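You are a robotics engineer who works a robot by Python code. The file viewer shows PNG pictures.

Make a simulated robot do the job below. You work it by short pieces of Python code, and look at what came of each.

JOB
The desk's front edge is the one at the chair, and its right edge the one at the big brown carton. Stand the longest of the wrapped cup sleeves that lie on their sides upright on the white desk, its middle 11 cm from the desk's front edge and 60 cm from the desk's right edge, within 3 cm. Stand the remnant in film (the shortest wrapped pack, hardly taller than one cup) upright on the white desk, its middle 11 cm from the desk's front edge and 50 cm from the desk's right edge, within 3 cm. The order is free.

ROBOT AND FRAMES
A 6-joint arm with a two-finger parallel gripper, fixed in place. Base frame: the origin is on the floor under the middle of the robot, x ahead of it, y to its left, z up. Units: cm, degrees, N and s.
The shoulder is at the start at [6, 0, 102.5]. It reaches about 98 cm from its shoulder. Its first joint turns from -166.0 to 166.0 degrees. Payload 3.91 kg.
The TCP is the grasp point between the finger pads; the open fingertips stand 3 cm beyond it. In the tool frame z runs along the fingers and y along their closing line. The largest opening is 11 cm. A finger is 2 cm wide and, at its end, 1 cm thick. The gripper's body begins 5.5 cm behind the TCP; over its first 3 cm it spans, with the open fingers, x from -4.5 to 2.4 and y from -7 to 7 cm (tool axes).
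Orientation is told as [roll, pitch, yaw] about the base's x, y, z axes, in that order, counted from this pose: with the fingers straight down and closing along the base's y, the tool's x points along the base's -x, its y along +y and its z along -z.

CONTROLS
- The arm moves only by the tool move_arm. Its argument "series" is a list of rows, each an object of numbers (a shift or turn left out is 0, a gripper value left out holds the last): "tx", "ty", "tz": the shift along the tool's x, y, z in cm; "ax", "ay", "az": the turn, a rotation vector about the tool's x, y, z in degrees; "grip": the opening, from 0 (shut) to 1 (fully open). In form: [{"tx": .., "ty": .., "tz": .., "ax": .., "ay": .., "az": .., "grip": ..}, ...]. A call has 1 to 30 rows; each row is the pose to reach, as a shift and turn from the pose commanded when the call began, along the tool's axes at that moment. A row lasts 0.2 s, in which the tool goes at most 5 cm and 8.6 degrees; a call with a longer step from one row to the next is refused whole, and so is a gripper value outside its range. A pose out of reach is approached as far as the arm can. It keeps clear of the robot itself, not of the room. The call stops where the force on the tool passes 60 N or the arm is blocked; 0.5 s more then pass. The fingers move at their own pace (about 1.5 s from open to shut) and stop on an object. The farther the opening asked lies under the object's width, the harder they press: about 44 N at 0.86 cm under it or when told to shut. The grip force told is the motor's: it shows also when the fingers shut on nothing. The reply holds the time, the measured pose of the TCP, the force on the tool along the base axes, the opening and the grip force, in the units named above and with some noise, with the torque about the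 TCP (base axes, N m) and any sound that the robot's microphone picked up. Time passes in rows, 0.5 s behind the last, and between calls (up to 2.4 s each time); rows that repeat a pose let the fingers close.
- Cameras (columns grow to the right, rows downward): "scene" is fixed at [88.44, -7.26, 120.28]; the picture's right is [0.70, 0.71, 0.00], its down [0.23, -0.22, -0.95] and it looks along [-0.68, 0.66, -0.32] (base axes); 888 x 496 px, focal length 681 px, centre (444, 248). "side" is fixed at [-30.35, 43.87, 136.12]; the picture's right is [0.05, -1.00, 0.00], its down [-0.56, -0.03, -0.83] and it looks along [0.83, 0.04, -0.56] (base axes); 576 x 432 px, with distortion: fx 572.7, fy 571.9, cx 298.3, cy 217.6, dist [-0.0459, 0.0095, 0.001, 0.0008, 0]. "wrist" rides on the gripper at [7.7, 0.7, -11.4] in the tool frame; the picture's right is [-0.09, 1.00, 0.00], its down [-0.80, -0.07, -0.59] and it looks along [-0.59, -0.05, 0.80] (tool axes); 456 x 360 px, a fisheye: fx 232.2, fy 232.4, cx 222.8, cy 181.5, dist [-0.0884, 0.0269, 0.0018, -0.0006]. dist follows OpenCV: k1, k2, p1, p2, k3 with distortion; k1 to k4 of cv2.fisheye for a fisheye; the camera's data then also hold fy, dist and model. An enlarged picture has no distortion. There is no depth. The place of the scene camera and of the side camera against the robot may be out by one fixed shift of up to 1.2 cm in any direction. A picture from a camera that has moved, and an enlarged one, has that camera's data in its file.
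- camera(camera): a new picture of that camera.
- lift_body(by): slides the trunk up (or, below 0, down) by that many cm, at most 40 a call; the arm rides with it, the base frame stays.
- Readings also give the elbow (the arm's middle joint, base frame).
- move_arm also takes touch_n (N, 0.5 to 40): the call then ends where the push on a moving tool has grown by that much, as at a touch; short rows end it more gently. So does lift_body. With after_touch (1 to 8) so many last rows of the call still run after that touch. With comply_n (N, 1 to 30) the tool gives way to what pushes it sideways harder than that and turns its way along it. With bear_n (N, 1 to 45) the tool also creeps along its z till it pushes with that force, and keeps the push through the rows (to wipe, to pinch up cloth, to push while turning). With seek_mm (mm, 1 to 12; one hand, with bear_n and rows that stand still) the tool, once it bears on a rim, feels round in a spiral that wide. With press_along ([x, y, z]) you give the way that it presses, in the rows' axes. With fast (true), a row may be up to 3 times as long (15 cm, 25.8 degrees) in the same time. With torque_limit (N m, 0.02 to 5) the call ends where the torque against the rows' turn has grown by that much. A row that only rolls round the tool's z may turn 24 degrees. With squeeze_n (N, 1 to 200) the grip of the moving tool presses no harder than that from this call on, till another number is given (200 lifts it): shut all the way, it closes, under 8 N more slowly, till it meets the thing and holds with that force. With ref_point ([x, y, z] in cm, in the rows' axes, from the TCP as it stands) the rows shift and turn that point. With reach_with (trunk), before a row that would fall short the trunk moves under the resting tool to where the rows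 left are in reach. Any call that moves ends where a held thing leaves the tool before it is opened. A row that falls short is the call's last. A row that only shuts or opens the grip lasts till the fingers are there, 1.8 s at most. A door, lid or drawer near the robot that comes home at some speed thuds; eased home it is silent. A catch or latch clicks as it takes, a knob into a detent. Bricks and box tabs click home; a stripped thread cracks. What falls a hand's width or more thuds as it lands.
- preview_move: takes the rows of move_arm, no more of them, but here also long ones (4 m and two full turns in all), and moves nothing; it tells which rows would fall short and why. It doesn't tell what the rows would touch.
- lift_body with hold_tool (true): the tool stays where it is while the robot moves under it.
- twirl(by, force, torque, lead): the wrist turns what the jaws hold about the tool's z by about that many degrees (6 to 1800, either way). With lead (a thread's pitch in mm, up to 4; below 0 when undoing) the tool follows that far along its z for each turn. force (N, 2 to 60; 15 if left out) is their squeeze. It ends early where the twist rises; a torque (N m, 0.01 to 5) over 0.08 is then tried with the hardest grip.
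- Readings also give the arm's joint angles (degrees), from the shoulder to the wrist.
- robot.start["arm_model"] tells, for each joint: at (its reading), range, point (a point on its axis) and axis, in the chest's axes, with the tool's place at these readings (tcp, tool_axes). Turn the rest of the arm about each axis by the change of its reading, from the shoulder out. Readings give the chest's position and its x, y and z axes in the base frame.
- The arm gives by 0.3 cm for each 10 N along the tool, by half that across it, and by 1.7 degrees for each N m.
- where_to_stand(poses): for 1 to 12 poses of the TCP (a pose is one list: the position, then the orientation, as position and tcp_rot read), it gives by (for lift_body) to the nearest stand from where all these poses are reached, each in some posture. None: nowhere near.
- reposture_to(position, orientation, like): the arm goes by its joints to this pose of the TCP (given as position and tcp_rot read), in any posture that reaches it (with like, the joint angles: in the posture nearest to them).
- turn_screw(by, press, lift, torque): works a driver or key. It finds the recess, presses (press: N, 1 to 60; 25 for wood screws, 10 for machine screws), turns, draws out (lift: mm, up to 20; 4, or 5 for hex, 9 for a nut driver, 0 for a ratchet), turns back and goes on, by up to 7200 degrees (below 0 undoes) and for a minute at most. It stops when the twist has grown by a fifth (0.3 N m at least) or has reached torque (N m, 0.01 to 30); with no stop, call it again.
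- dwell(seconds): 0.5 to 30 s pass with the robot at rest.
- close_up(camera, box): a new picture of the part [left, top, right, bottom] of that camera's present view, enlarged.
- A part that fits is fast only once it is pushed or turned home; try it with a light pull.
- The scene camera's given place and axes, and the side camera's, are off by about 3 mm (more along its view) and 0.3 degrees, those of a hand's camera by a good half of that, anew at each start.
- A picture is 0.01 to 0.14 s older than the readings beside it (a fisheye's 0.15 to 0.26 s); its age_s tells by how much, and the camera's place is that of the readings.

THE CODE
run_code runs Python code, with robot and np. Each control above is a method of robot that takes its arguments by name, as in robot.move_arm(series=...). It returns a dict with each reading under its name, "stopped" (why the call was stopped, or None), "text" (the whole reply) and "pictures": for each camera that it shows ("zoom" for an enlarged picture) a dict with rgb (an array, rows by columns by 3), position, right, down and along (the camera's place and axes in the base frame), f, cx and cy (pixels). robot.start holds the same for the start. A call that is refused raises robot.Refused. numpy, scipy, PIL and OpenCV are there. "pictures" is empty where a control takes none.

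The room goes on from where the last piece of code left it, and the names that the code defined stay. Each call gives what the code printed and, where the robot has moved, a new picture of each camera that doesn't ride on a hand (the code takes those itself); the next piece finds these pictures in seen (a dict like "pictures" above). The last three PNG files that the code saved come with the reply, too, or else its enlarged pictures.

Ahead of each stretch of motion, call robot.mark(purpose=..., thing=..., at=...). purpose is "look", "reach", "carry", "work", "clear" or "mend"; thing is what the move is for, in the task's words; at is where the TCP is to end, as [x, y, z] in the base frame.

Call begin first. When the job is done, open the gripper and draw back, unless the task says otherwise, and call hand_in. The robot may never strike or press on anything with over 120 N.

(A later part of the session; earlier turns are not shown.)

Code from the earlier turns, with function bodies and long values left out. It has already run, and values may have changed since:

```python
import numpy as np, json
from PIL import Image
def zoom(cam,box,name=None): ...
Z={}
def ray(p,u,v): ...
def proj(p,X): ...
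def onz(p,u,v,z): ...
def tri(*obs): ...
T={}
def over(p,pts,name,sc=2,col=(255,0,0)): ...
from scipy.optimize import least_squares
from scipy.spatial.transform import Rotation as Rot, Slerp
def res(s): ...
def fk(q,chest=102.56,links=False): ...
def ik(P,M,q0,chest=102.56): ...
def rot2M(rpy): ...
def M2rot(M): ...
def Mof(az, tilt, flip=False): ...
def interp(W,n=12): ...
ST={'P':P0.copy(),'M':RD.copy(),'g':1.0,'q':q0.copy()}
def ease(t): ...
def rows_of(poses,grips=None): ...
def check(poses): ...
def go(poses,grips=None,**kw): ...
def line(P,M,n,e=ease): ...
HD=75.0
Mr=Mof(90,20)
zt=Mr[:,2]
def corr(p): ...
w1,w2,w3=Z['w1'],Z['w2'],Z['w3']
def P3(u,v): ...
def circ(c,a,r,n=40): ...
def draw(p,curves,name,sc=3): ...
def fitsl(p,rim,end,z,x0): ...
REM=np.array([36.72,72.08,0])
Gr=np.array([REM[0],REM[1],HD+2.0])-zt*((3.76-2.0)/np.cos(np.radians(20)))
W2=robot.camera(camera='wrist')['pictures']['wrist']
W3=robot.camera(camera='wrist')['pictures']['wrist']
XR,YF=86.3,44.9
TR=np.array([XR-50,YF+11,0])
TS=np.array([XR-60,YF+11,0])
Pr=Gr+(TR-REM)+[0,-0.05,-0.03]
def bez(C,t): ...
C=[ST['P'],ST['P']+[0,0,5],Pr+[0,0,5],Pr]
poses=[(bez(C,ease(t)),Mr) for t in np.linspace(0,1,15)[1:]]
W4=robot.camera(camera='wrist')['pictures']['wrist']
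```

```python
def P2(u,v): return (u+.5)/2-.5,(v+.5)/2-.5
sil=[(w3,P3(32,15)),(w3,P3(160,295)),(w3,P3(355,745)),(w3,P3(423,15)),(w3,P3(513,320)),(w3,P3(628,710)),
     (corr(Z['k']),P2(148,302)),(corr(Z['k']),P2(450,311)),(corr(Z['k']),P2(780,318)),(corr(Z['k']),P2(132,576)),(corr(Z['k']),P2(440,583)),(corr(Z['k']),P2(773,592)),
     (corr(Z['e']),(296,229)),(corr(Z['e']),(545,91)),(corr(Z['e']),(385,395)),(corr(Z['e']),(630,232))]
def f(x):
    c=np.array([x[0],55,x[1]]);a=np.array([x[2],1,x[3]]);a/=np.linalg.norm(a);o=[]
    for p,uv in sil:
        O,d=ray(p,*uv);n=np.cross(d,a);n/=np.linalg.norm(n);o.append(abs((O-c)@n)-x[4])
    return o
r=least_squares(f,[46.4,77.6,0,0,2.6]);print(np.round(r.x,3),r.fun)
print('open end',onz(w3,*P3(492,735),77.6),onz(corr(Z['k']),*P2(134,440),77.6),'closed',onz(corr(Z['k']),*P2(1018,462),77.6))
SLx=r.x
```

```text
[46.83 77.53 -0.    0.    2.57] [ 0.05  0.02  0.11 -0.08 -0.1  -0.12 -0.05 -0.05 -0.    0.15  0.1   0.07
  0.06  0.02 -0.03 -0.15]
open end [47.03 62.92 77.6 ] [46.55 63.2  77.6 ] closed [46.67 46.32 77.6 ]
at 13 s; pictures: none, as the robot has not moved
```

```python
def box(x0,x1,y0,y1,z0,z1,st=0.5):
    g=[np.linspace(a,b,max(2,int((b-a)/st)+1)) for a,b in((x0,x1),(y0,y1),(z0,z1))]
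    return np.stack(np.meshgrid(*g),-1).reshape(-1,3)
def hand(gap):
    h=gap/2
    return np.vstack([box(-1,1,h,h+1,0,3),box(-1,1,-h-1,-h,0,3),box(-1,1,h,h+1.6,-5.5,0),box(-1,1,-h-1.6,-h,-5.5,0),
      box(-2.4,2.4,-6.2,6.2,-10.5,-5.5,.8),box(-4.6,-2,-2.3,2.3,-10,-5.5,.8),box(-4.5,4.5,-4.5,4.5,-25,-10.5,1.5),box(5.5,10.5,-1.5,3,-14.5,-9.5,1)])
def dcyl(X,c,a,L,r):
    d=X-c;s=d@a;rad=np.linalg.norm(d-np.outer(s,a),axis=1)-r;ax=np.maximum(-s,s-L)
    return np.where((rad<0)&(ax<0),np.maximum(rad,ax),np.hypot(np.maximum(rad,0),np.maximum(ax,0))).min()
UP=np.array([0,0,1.])
OB={k:(np.array([T[k][0][0],T[k][0][1]-.25,75]),UP,T[k][0][2]-75.9+.8,3.0) for k in 'ABCDFH'}
OB['rem']=(np.array([36.27,55.85,75]),UP,6.5,2.8)
OB['sl']=(np.array([46.8,46,77.6]),np.array([0,1.,0]),17.2,2.75)
OB['cup2']=(np.array([61.2,68.1,75]),UP,5.3,2.7)
def clear(poses,pts,obs):
    out={k:99 for k in obs};out['desk']=99
    for P,M in poses:
        X=pts@M.T+P
        for k in obs: out[k]=min(out[k],dcyl(X,*OB[k]))
        on=X[:,1]>44.9
        if on.any(): out['desk']=min(out['desk'],X[on,2].min()-75)
    print({k:round(float(v),2) for k,v in out.items()})
Ms=Mof(90,35);zs=Ms[:,2]
CON=np.array([46.8,54.5,77.6]);Gs=CON-zs*1.45
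u=-zt*11.5;v=np.array([0,-4,10.])
C=[ST['P'],ST['P']+u*.7,ST['P']+u,Gs+v,Gs+v*.7,Gs]
sl=Slerp([0,1],Rot.from_matrix([Mr,Ms]))
def hop(n): return [(bez(C,ease(t)),sl(ease(np.clip((t-.2)/.6,0,1))).as_matrix()) for t in np.linspace(0,1,n+1)[1:]]
hp=hop(15);check(hp);clear(hop(60),hand(8.0),list(OB))
# the carry
def carry(az,n,P_s,M_s,endh=1.5):
    Me=Mof(az,55,True); sl=Slerp([0,1],Rot.from_matrix([M_s,Me]))
    c0=P_s+M_s[:,2]*1.45;c1=np.array([TS[0],TS[1],75+8.65+endh])
    C=[c0,c0+[0,0,13],c0+[0,-2,19],c1+[2,-2,12],c1+[0,0,8],c1]
    out=[]
    for t in np.linspace(0,1,n+1)[1:]:
        w=np.clip((t-.1)/.82,0,1); w=0.45*ease(w)+0.55*(w-np.sin(2*np.pi*w)/(2*np.pi)*0.3)
        M=sl(np.clip(w,0,1)).as_matrix();out.append((bez(C,ease(t))-M[:,2]*1.45,M))
    return out
slp=np.vstack([circ([0,y,0],[0,1,0],2.7 if y>-3.9 else 2.2,16) for y in np.linspace(-8.5,8.65,20)])
slp_t=(slp+CON-Gs)@Ms
sv=dict(ST); ST.update(P=Gs,M=Ms,q=ik(Gs,Ms,ST['q'])[0])
for az in (135,150,165):
    print(az);check(carry(az,30,Gs,Ms)); o=[k for k in OB if k!='sl']
    clear(carry(az,60,Gs,Ms),hand(5.2),o);clear(carry(az,60,Gs,Ms)[5:],slp_t,o)
ST.update(sv)
```

```text
max step cm 2.02 deg 2.49
q min [ -57.8    38.11    0.     92.14   28.6    20.9  -108.07] max [-44.83  52.69   0.   101.59  71.28  26.41 -58.01] dq [2.3  2.56 0.   1.47 6.4  1.1  7.72]
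{'A': 26.15, 'B': 13.97, 'C': 22.65, 'D': 15.96, 'F': 13.95, 'H': 20.59, 'rem': 0.81, 'sl': 1.23, 'cup2': 12.46, 'desk': 0.6}
135
max step cm 1.81 deg 8.39
q min [ -53.03   36.98    0.     87.01   36.22   24.99 -108.07] max [-45.76  52.69   0.   101.69  75.47  57.75  39.1 ] dq [0.74 1.42 0.   1.58 5.33 3.4  9.59]
{'A': 20.16, 'B': 9.09, 'C': 17.95, 'D': 11.33, 'F': 10.02, 'H': 17.45, 'rem': 3.67, 'cup2': 13.36, 'desk': 0.81}
{'A': 19.96, 'B': 8.1, 'C': 17.4, 'D': 11.18, 'F': 10.77, 'H': 18.02, 'rem': 2.07, 'cup2': 9.73, 'desk': 1.5}
150
max step cm 1.8 deg 7.82
q min [ -53.53   39.45    0.     83.67   30.65   24.99 -108.07] max [-45.76  52.69   0.    92.58  71.28  67.37  41.6 ] dq [0.78 1.41 0.   1.22 6.06 4.01 9.87]
{'A': 20.88, 'B': 8.51, 'C': 17.16, 'D': 10.59, 'F': 9.62, 'H': 17.24, 'rem': 3.67, 'cup2': 13.36, 'desk': 0.81}
{'A': 19.97, 'B': 8.1, 'C': 17.44, 'D': 11.15, 'F': 10.61, 'H': 17.82, 'rem': 2.17, 'cup2': 9.77, 'desk': 1.5}
165
max step cm 1.8 deg 7.28
q min [ -54.85   41.02    0.     79.26   25.62   24.99 -108.07] max [-45.76  55.82   0.    92.58  71.28  78.35  41.65] dq [ 0.88  1.47  0.    1.54  6.69  4.56 10.04]
{'A': 20.05, 'B': 7.7, 'C': 16.54, 'D': 10.07, 'F': 9.49, 'H': 17.28, 'rem': 3.67, 'cup2': 13.36, 'desk': 0.81}
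{'A': 19.99, 'B': 8.09, 'C': 17.42, 'D': 11.2, 'F': 10.51, 'H': 17.52, 'rem': 2.27, 'cup2': 9.82, 'desk': 1.5}
at 13 s; pictures: none, as the robot has not moved
```

```python
robot.mark(purpose='clear',thing='remnant in film',at=[round(float(v),1) for v in ST['P']])
r=go([(ST['P'],ST['M'])],[0.735])
if r['finger_gap']>7.6:
    robot.mark(purpose='reach',thing='longest lying cup sleeve',at=[round(float(v),1) for v in Gs])
    r=go(hp)
W5=robot.camera(camera='wrist')['pictures']['wrist']
Image.fromarray(W5['rgb']).resize((912,720),Image.LANCZOS).save('w.png')
a=zoom('scene',[450,290,650,440],'z1.png');b=zoom('side',[190,190,350,320],'z2.png')
```

```text
time_s: 14.2
position: [36.27, 55.23, 78.77]
tcp_rot: [0.0, -20.0, 89.9]
force: [0.1, -0.2, 0.1]
mean force: [0.22, 0.11, 0.31]
torque: [0.01, -0.01, -0.01]
finger_gap: 8.11
grip_force: 0.0
joint angles: [-57.8, 48.6, 0.0, 96.1, 30.7, 20.9, -59.6]
elbow: [23.26, 27.52, 126.11]
joints allow a turn about the tool's z of: [230.0, -110.0]
trunk travel left (down, up): [-45.0, 16.0]
chest position: [0.04, 0.01, 102.56]
chest axes: [[1.0, 0.0, -0.0001], [0.0, 1.0, -0.0001], [0.0001, 0.0001, 1.0]]
time_s: 17.7
position: [46.82, 53.71, 78.94]
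tcp_rot: [0.1, -34.8, 90.2]
force: [0.5, 0.5, -0.1]
torque: [-0.01, 0.0, 0.01]
finger_gap: 8.11
grip_force: 0.1
joint angles: [-45.8, 52.7, 0.0, 91.9, 70.3, 25.1, -107.3]
elbow: [29.74, 24.42, 123.64]
joints allow a turn about the tool's z of: [280.0, -60.0]
trunk travel left (down, up): [-45.0, 16.0]
chest position: [0.05, 0.01, 102.56]
chest axes: [[1.0, 0.0, -0.0002], [0.0, 1.0, -0.0001], [0.0002, 0.0001, 1.0]]
at 18 s; pictures: scene, side, w.png, z1.png, z2.png
```

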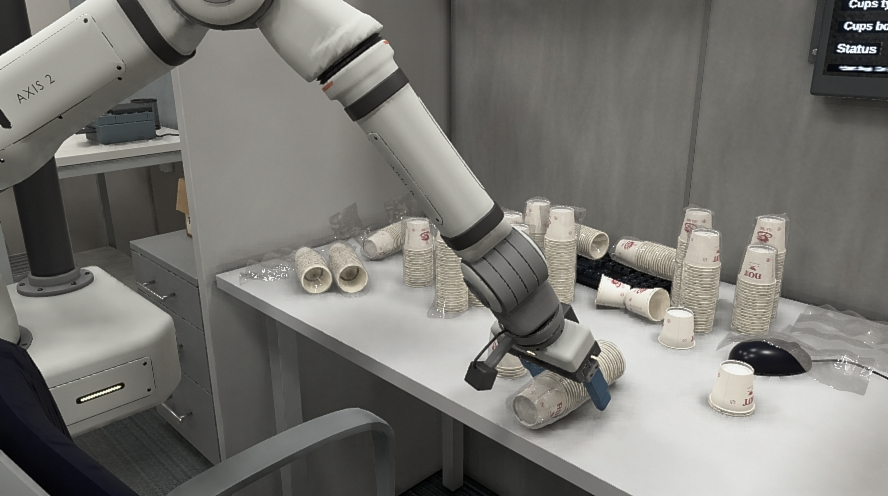

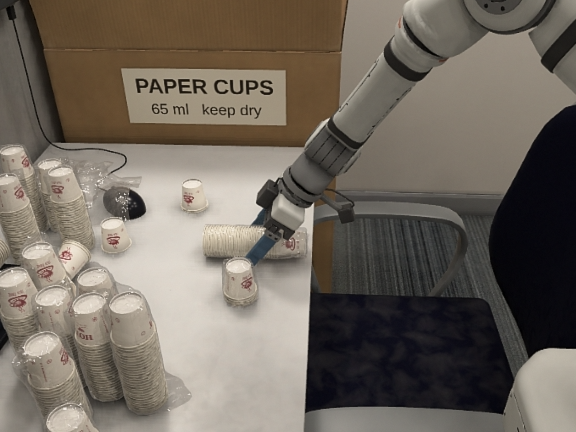

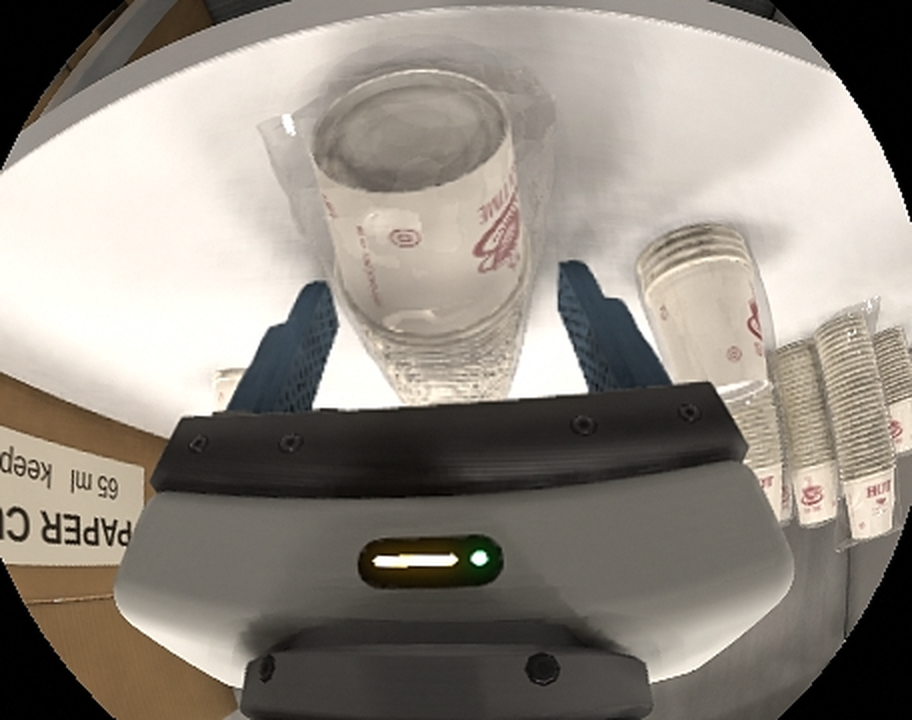

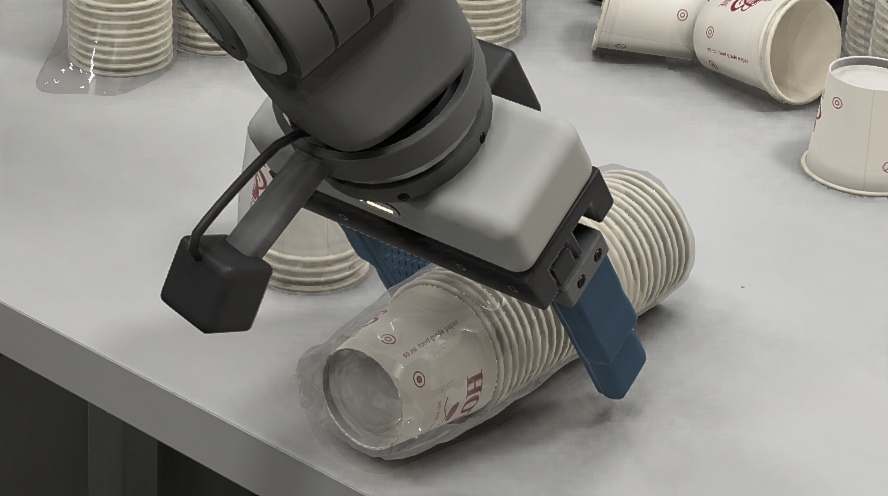

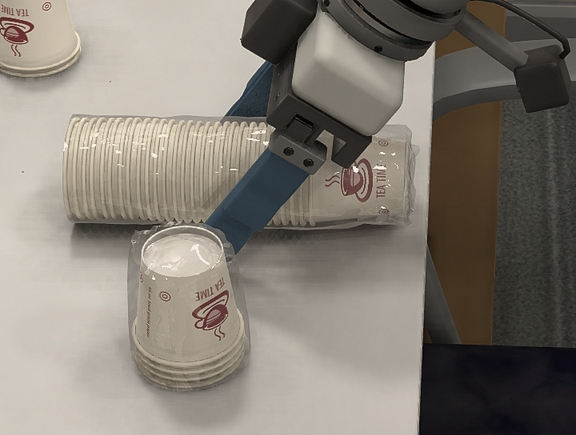

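```python
r=go([(ST['P'],ST['M'])],[0.0],squeeze_n=12)
GP=np.array(r['position']);GM=rot2M(r['tcp_rot'])
W6=robot.camera(camera='wrist')['pictures']['wrist']
Image.fromarray(W6['rgb']).resize((912,720),Image.LANCZOS).save('w.png')
a=zoom('scene',[450,290,650,440],'z1.png');b=zoom('side',[190,190,350,320],'z2.png')
```

```text
time_s: 20.3
position: [46.86, 53.73, 78.93]
tcp_rot: [0.0, -34.7, 89.9]
force: [0.6, 0.2, 0.8]
mean force: [0.04, -0.14, 0.15]
torque: [-0.01, 0.07, 0.01]
finger_gap: 5.05
grip_force: 11.5
joint angles: [-45.8, 52.8, 0.0, 91.8, 70.2, 25.0, -107.0]
elbow: [29.74, 24.42, 123.64]
joints allow a turn about the tool's z of: [280.0, -60.0]
trunk travel left (down, up): [-45.0, 16.0]
chest position: [0.04, 0.01, 102.56]
chest axes: [[1.0, 0.0, -0.0001], [0.0, 1.0, 0.0], [0.0001, 0.0, 1.0]]
at 20 s; pictures: scene, side, w.png, z1.png, z2.png
```

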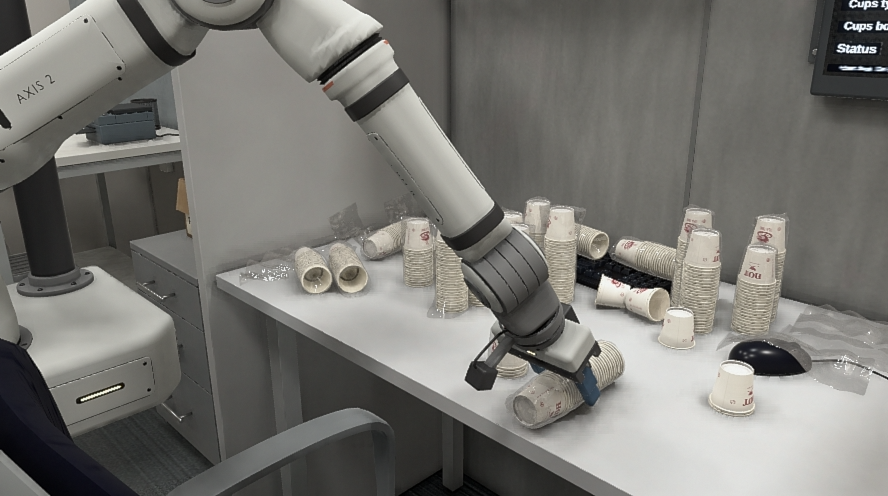

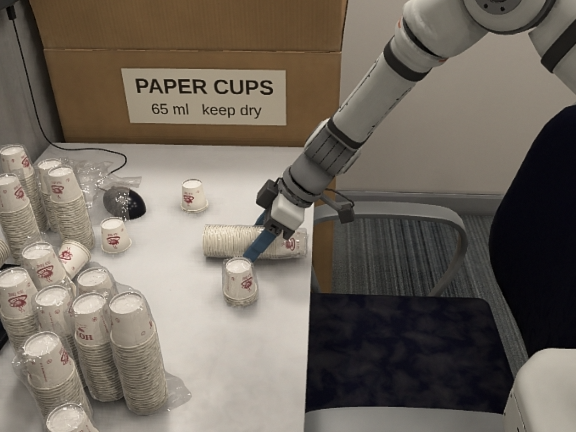

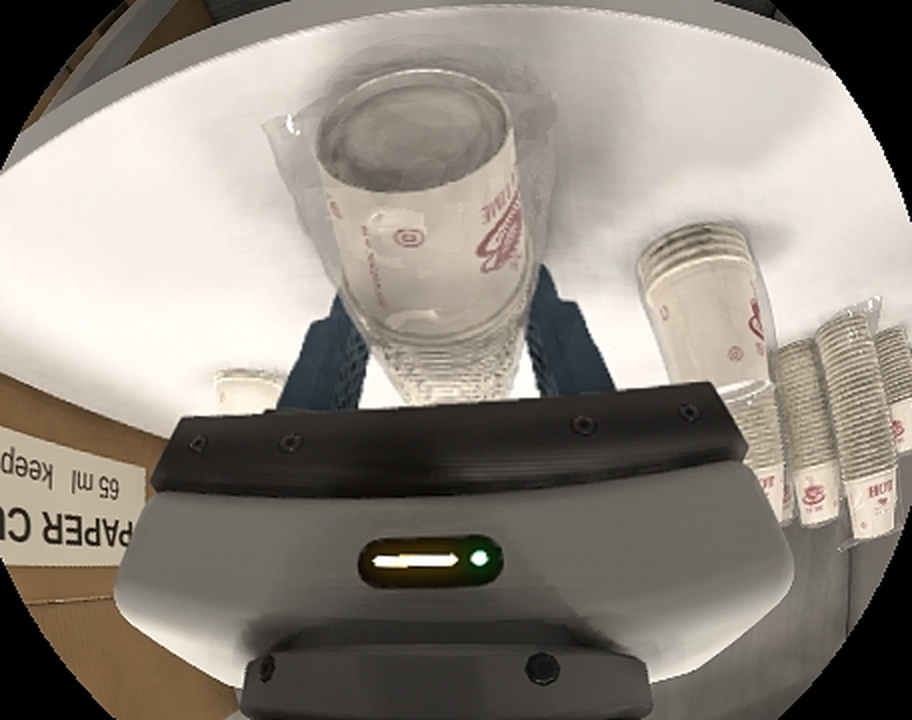

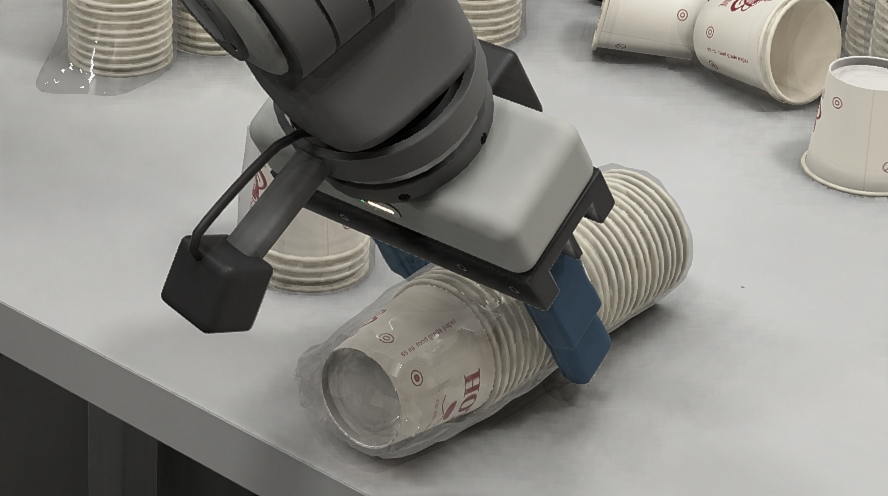

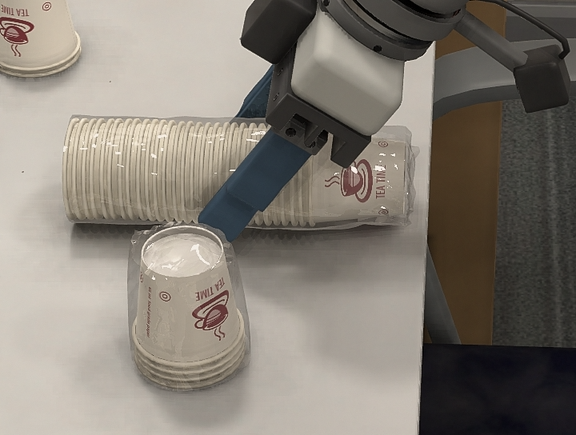

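```python
def carry(az,n,P_s,M_s,endh=1.5):
    Me=Mof(az,55.3,True); sl=Slerp([0,1],Rot.from_matrix([M_s,Me]))
    c0=P_s+M_s[:,2]*1.55;c1=np.array([TS[0]+.1,TS[1]+.05,75+8.55+endh])
    C=[c0,c0+[0,0,13],c0+[0,-2,20],c1+[2,-2,14],c1+[0,0,9],c1]
    out=[]
    for t in np.linspace(0,1,n+1)[1:]:
        w=np.clip((t-.1)/.82,0,1); w=0.45*ease(w)+0.55*(w-np.sin(2*np.pi*w)/(2*np.pi)*0.3)
        M=sl(np.clip(w,0,1)).as_matrix();out.append((bez(C,ease(t))-M[:,2]*1.55,M))
    return out
cp=carry(145,30,ST['P'],ST['M']);check(cp)
o=[k for k in OB if k!='sl']
clear(carry(145,60,ST['P'],ST['M']),hand(5.2),o);clear(carry(145,60,ST['P'],ST['M'])[5:],slp_t,o)
pv=robot.preview_move(series=rows_of(cp));print(pv['text'])
if 'every row is in reach' in pv['text']:
    robot.mark(purpose='carry',thing='longest lying cup sleeve',at=[round(float(v),1) for v in cp[-1][0]-[0,0,1.5]])
    r=go(cp)
    W7=robot.camera(camera='wrist')['pictures']['wrist']
    Image.fromarray(W7['rgb']).resize((912,720),Image.LANCZOS).save('w.png')
    Z['u']=zoom('scene',[380,210,560,380]);Z['v']=zoom('side',[180,220,300,360])
    Image.fromarray(Z['u']['rgb']).resize((1776,992),Image.LANCZOS).save('z1.png');Image.fromarray(Z['v']['rgb']).resize((1152,870),Image.LANCZOS).save('z2.png')
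```

```text
max step cm 1.81 deg 8.02
q min [ -53.07   38.07    0.     84.29   32.15   25.   -107.68] max [-45.76  52.8    0.    94.71  70.93  64.77  40.99] dq [0.74 1.45 0.   1.26 5.89 3.97 9.86]
{'A': 20.87, 'B': 8.93, 'C': 17.52, 'D': 10.92, 'F': 9.77, 'H': 17.29, 'rem': 3.67, 'cup2': 13.36, 'desk': 0.81}
{'A': 20.11, 'B': 8.16, 'C': 17.5, 'D': 11.21, 'F': 10.69, 'H': 17.86, 'rem': 2.42, 'cup2': 9.77, 'desk': 1.44}
every row is in reach
time_s: 23.0
position: [44.92, 53.41, 91.83]
tcp_rot: [19.0, -19.1, 60.0]
force: [-0.1, 0.4, -0.3]
torque: [0.0, -0.03, 0.0]
finger_gap: 3.44
grip_force: 0.2
joint angles: [-47.0, 41.5, 0.0, 86.4, 34.5, 43.2, -39.9]
elbow: [26.09, 21.56, 130.11]
joints allow a turn about the tool's z of: [210.0, -130.0]
trunk travel left (down, up): [-45.0, 16.0]
chest position: [0.05, -0.01, 102.56]
chest axes: [[1.0, 0.0, -0.0001], [0.0, 1.0, 0.0001], [0.0001, -0.0001, 1.0]]
stopped in row 12: the held thing left the tool; the commanded pose is now the measured one
at 24 s; pictures: scene, side, w.png, z1.png, z2.png
```

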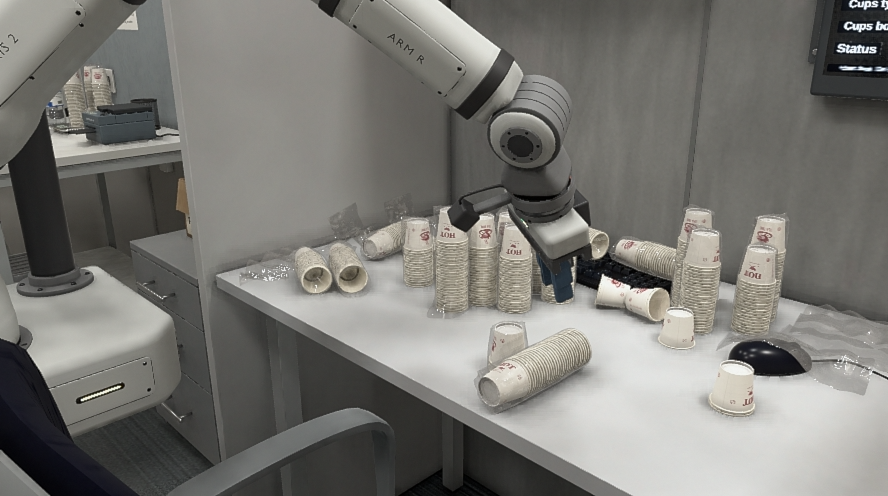

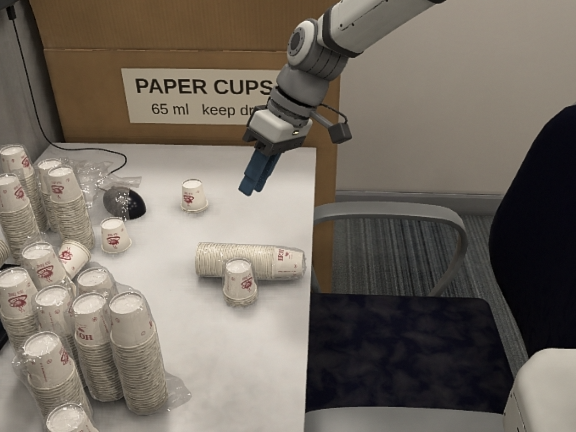

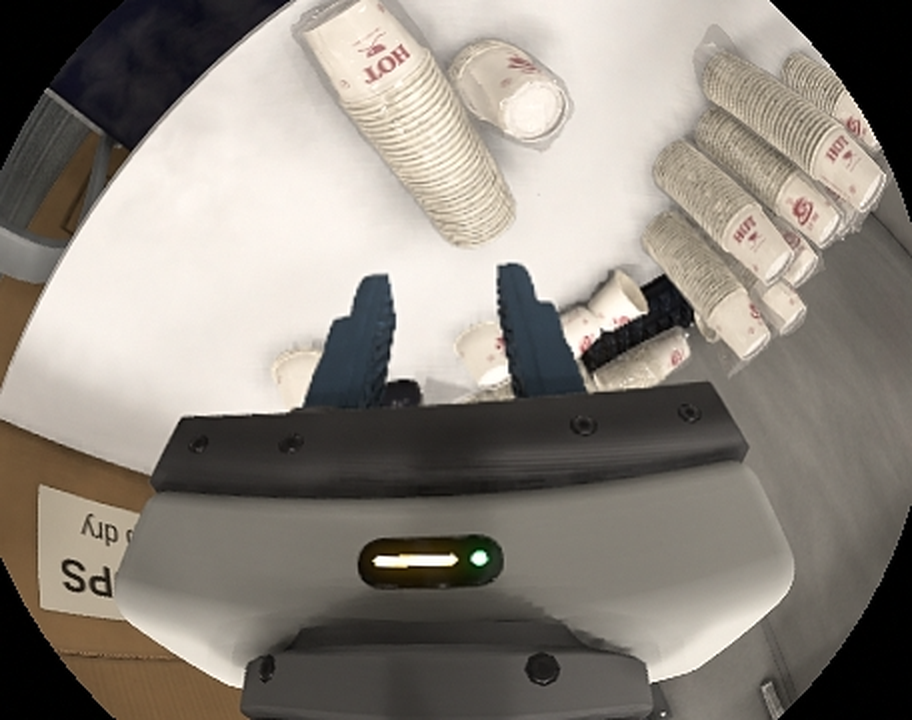

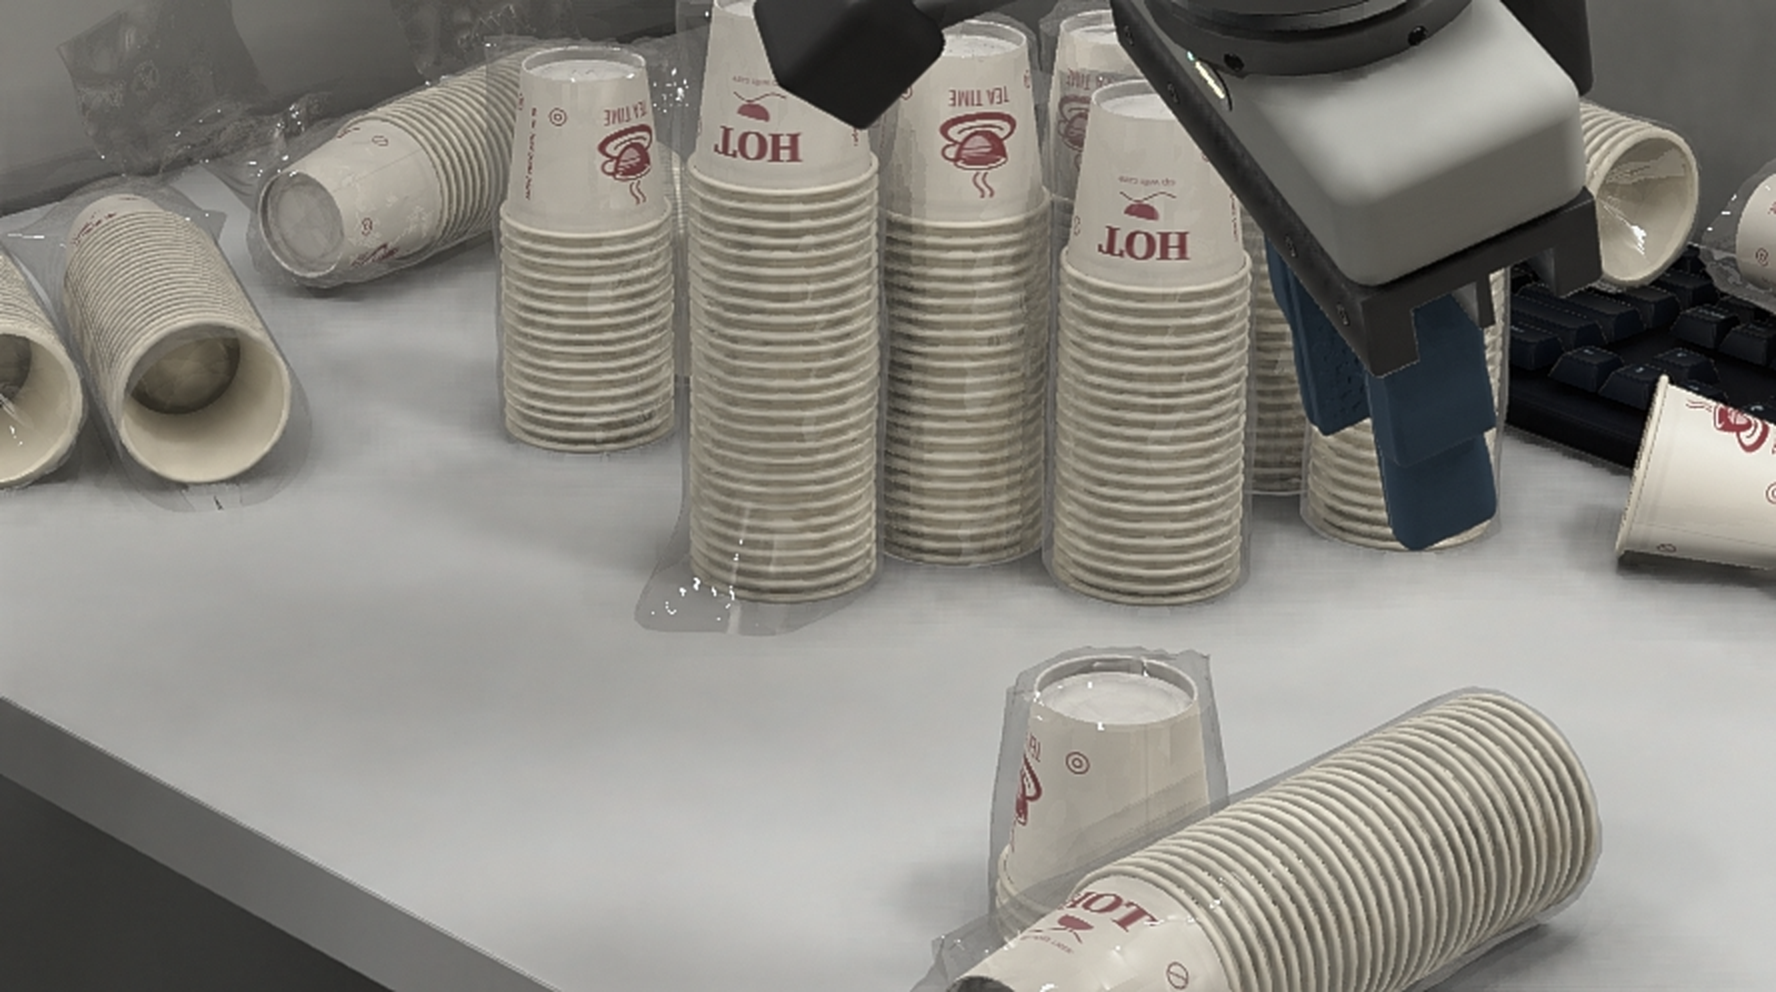

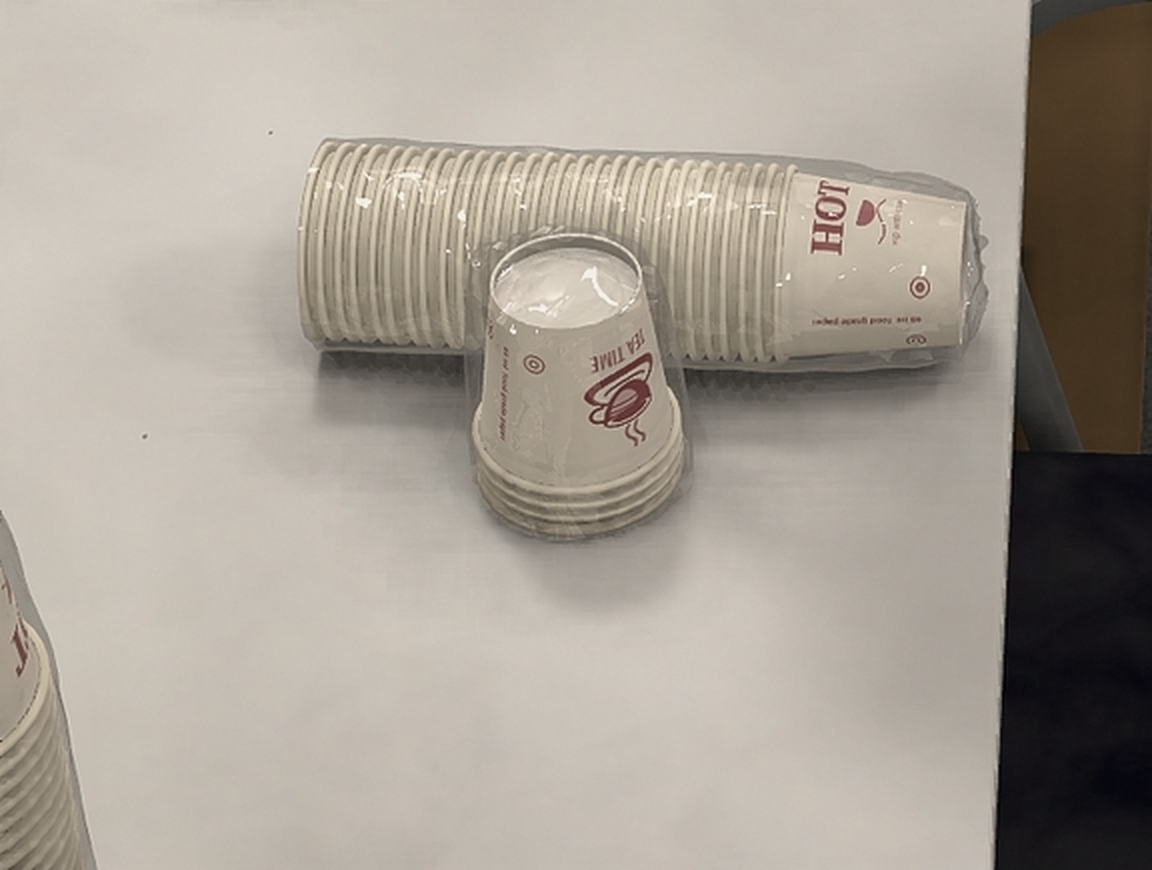

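```python
Z['x1']=zoom('scene',[465,310,605,420]);Z['x2']=zoom('side',[185,225,315,320]);Z['x3']=zoom('wrist',[135,0,300,135])
Image.fromarray(Z['x1']['rgb']).resize((1776,992),Image.LANCZOS).save('z1.png');Image.fromarray(Z['x2']['rgb']).resize((1152,870),Image.LANCZOS).save('z2.png');Image.fromarray(Z['x3']['rgb']).resize((1368,1368),Image.LANCZOS).save('z3.png')
for i,(P,M) in enumerate(cp[:13]): print(i+1,P,M2rot(M))
```

```text
1 [46.8  53.67 79.  ] [ -0. -35.  90.]
2 [46.8  53.67 79.61] [ -0. -35.  90.]
3 [46.8  53.65 80.56] [ -0. -35.  90.]
4 [46.79 53.65 81.82] [  2.02 -34.08  87.17]
5 [46.76 53.62 83.3 ] [  4.45 -32.81  83.73]
6 [46.67 53.58 84.95] [  7.2  -31.13  79.74]
7 [46.49 53.52 86.69] [ 10.17 -28.97  75.28]
8 [46.15 53.45 88.45] [ 13.25 -26.28  70.47]
9 [45.63 53.37 90.17] [ 16.31 -23.01  65.41]
10 [44.88 53.31 91.78] [ 19.23 -19.17  60.19]
11 [43.88 53.26 93.24] [ 21.89 -14.76  54.91]
12 [42.63 53.25 94.49] [24.22 -9.83 49.63]
13 [41.17 53.28 95.51] [26.13 -4.47 44.37]
at 25 s; pictures: z1.png, z2.png, z3.png
```

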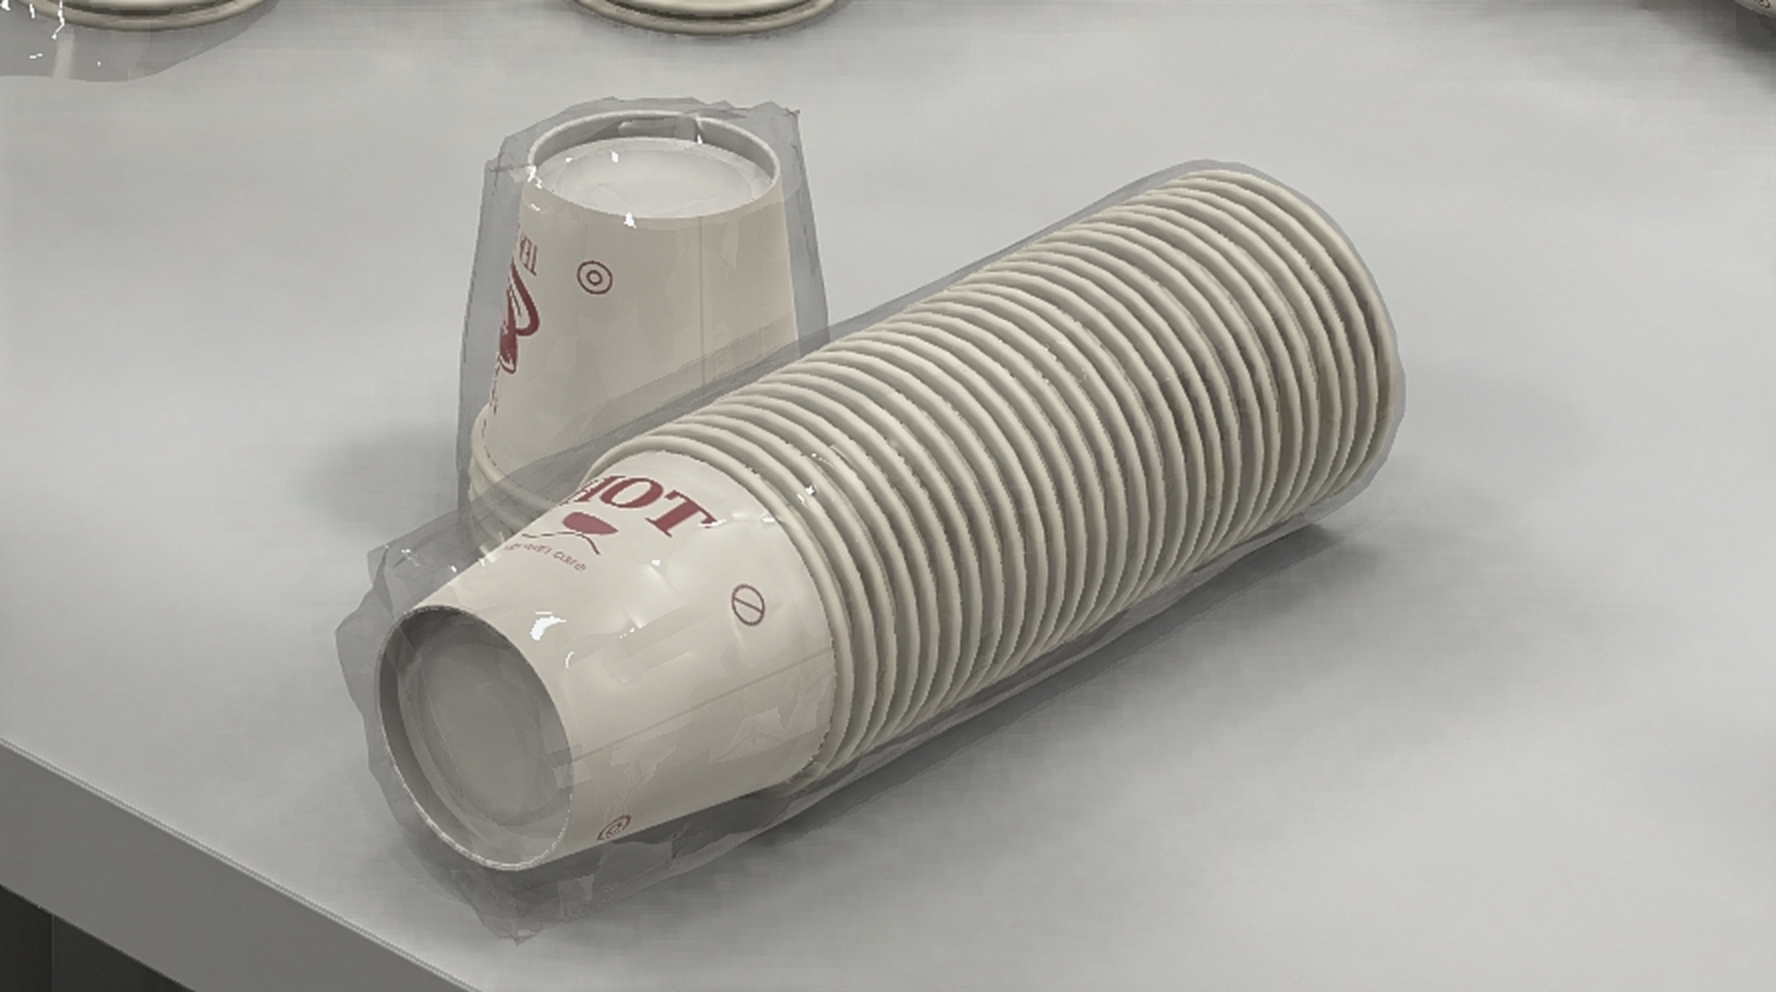

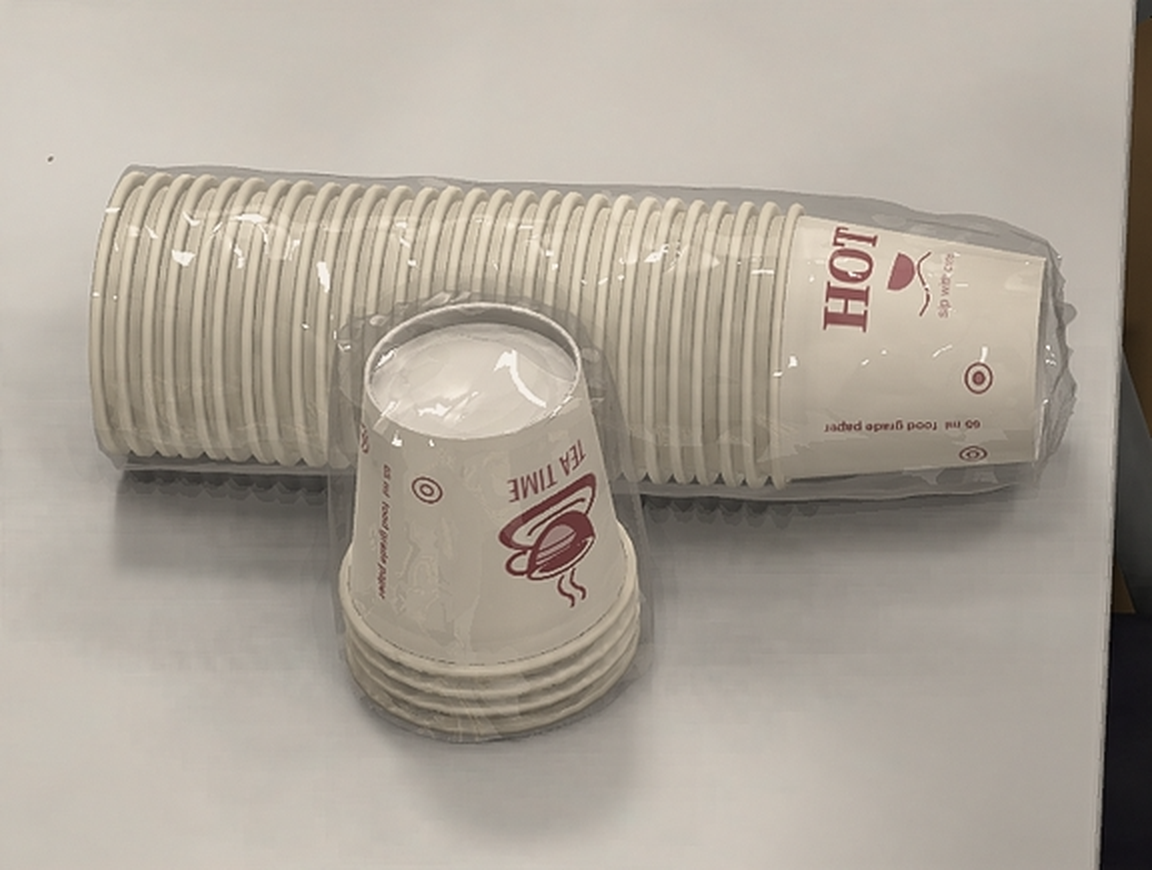

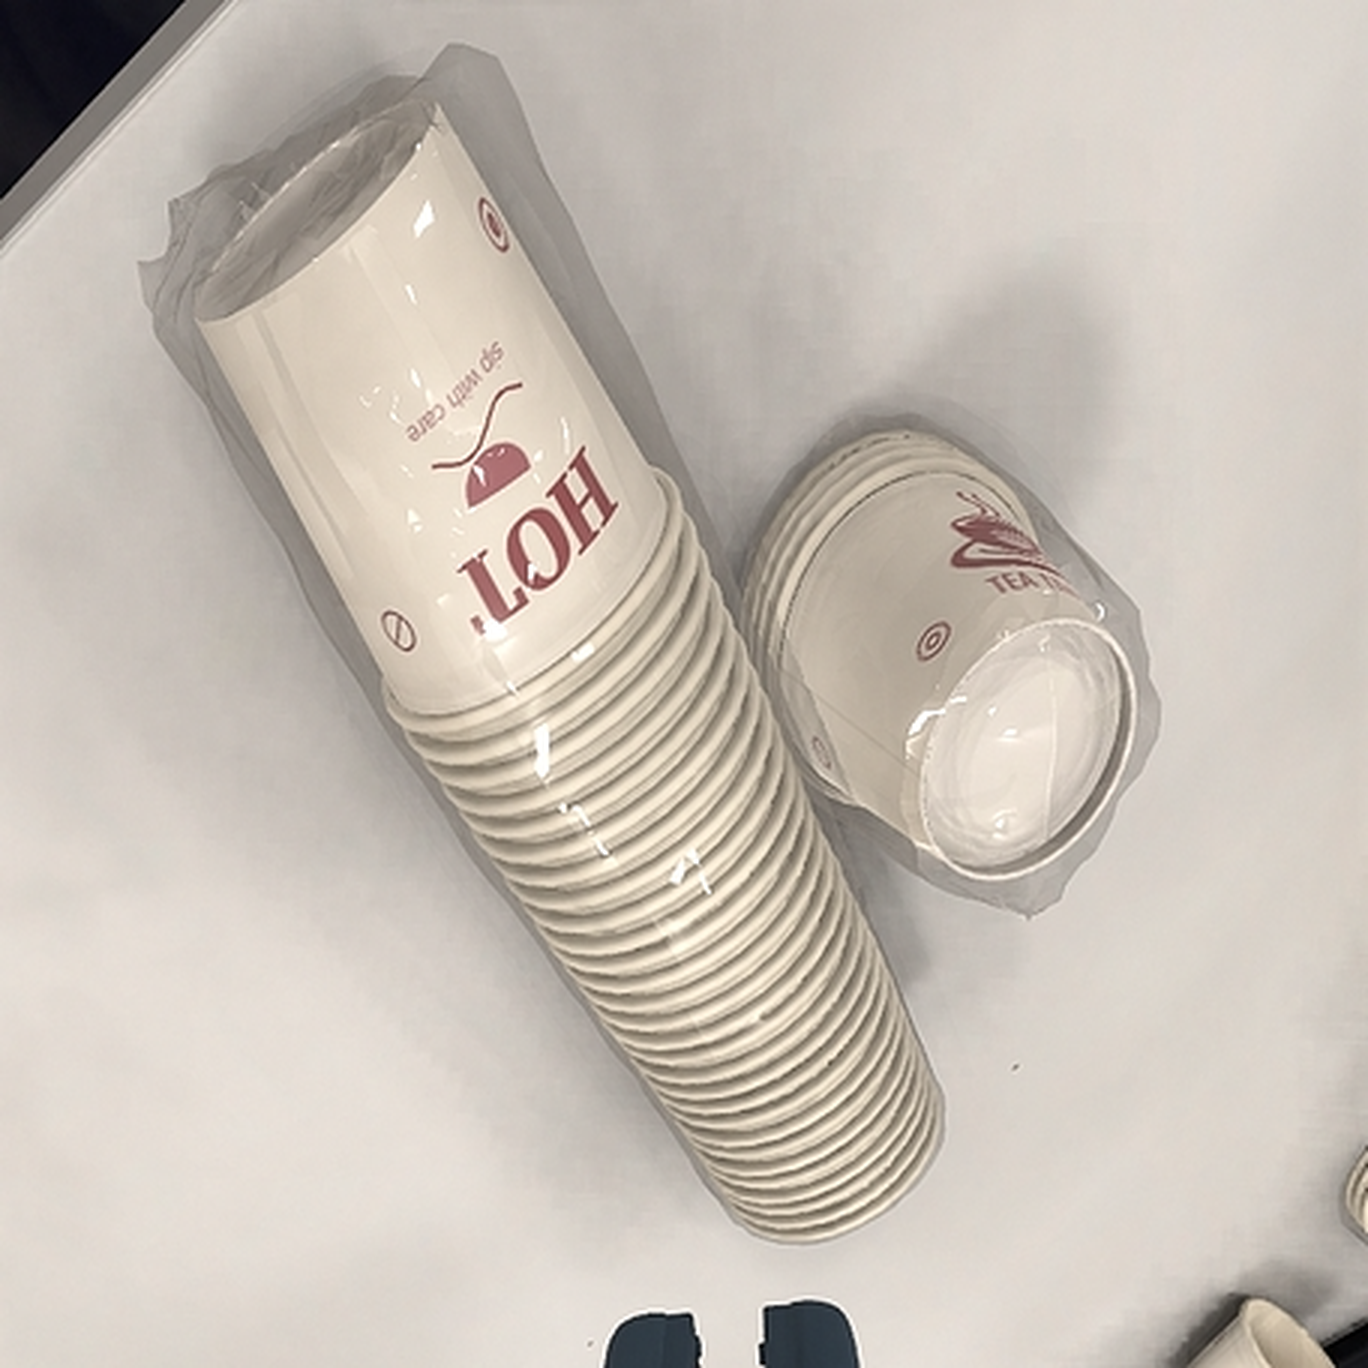

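```python
x1,x2,x3=corr(Z['x1']),corr(Z['x2']),Z['x3']
def fitcyl(sil,x0):
    def f(x):
        c=np.array([x[0],55,x[1]]);a=np.array([x[2],1,x[3]]);a/=np.linalg.norm(a);o=[]
        for p,uv in sil:
            O,d=ray(p,*uv);n=np.cross(d,a);n/=np.linalg.norm(n);o.append(abs((O-c)@n)-x[4])
        return o
    r=least_squares(f,x0);print(list(np.round(r.x,3)),r.fun);return r.x
sil=[(x3,P3(386,700)),(x3,P3(545,940)),(x3,P3(735,1205)),(x3,P3(672,478)),(x3,P3(835,850)),(x3,P3(935,1090)),
 (x2,P2(135,171)),(x2,P2(450,187)),(x2,P2(795,204)),(x2,P2(115,455)),(x2,P2(300,467)),(x2,P2(778,490)),
 (x1,P2(625,444)),(x1,P2(925,305)),(x1,P2(1190,174)),(x1,P2(812,778)),(x1,P2(1100,620)),(x1,P2(1345,488))]
SLx=fitcyl(sil,[41.7,77.6,0,0,2.6])
print('closed',tri((x1,*P2(474,737)),(x2,*P2(1043,358)),(x3,*P3(315,212))))
print('open',onz(x2,*P2(118,314),77.7),onz(x3,*P3(835,1150),77.7))
print('rem',tri((x1,*P2(653,165)),(x2,*P2(474,370)),(x3,*P3(1028,749))))
```

```text
[np.float64(41.48), np.float64(77.533), np.float64(0.028), np.float64(0.002), np.float64(2.561)] [ 0.01  0.11  0.01 -0.08 -0.06 -0.14  0.01 -0.01 -0.02  0.06  0.11  0.09
  0.06  0.01  0.06 -0.07 -0.08 -0.06]
closed (array([41.23, 46.46, 77.52]), [0.03, 0.02, 0.04])
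open [41.43 63.37 77.7 ] [41.77 63.1  77.7 ]
rem (array([36.19, 55.84, 80.92]), [0.11, 0.1, 0.17])
at 25 s; pictures: none, as the robot has not moved
```

```python
OB['rem']=(np.array([36.2,55.84,75]),UP,6.5,2.8)
a_s=np.array([0.028,1,0]);a_s/=np.linalg.norm(a_s)
OB['sl']=(np.array([41.24,46.3,77.6]),a_s,17.1,2.75)
Mm=Mof(88.4,5);Gm=np.array([41.66,61.35,78.45])
C=[ST['P'],ST['P']+[-1,3,0],Gm+[0,0,12],Gm+[0,0,7],Gm]
sl=Slerp([0,1],Rot.from_matrix([ST['M'],Mm]))
def app(n): return [(bez(C,ease(t)),sl(ease(np.clip(t/.65,0,1))).as_matrix()) for t in np.linspace(0,1,n+1)[1:]]
ap=app(14);check(ap);clear(app(60),hand(7.7),list(OB))
robot.mark(purpose='mend',thing='longest lying cup sleeve',at=[round(float(v),1) for v in Gm])
r=go(ap,[0.7]*14)
W8=robot.camera(camera='wrist')['pictures']['wrist']
Image.fromarray(W8['rgb']).resize((912,720),Image.LANCZOS).save('w.png')
a=zoom('scene',[460,280,640,420],'z1.png');b=zoom('side',[170,200,320,320],'z2.png')
```

```text
max step cm 2.0 deg 5.51
q min [-59.12  41.5    0.    63.43   3.02  43.2  -39.9 ] max [-47.    62.51   0.    86.4   34.5   55.69 -31.1 ] dq [1.97 2.45 0.   3.63 5.22 2.42 1.81]
{'A': 28.83, 'B': 16.48, 'C': 22.82, 'D': 16.09, 'F': 11.91, 'H': 15.79, 'rem': 1.6, 'sl': 1.1, 'cup2': 12.13, 'desk': 0.37}
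time_s: 28.3
position: [41.53, 61.38, 78.56]
tcp_rot: [-0.1, -5.1, 88.6]
force: [0.0, 0.5, -0.3]
torque: [-0.02, -0.03, -0.01]
finger_gap: 7.67
grip_force: 0.0
joint angles: [-59.2, 62.4, 0.0, 63.9, 3.3, 49.2, -31.5]
elbow: [24.99, 31.76, 118.0]
joints allow a turn about the tool's z of: [200.0, -140.0]
trunk travel left (down, up): [-45.0, 16.0]
chest position: [0.04, 0.02, 102.56]
chest axes: [[1.0, 0.0, -0.0001], [0.0, 1.0, -0.0002], [0.0001, 0.0002, 1.0]]
at 28 s; pictures: scene, side, w.png, z1.png, z2.png
```

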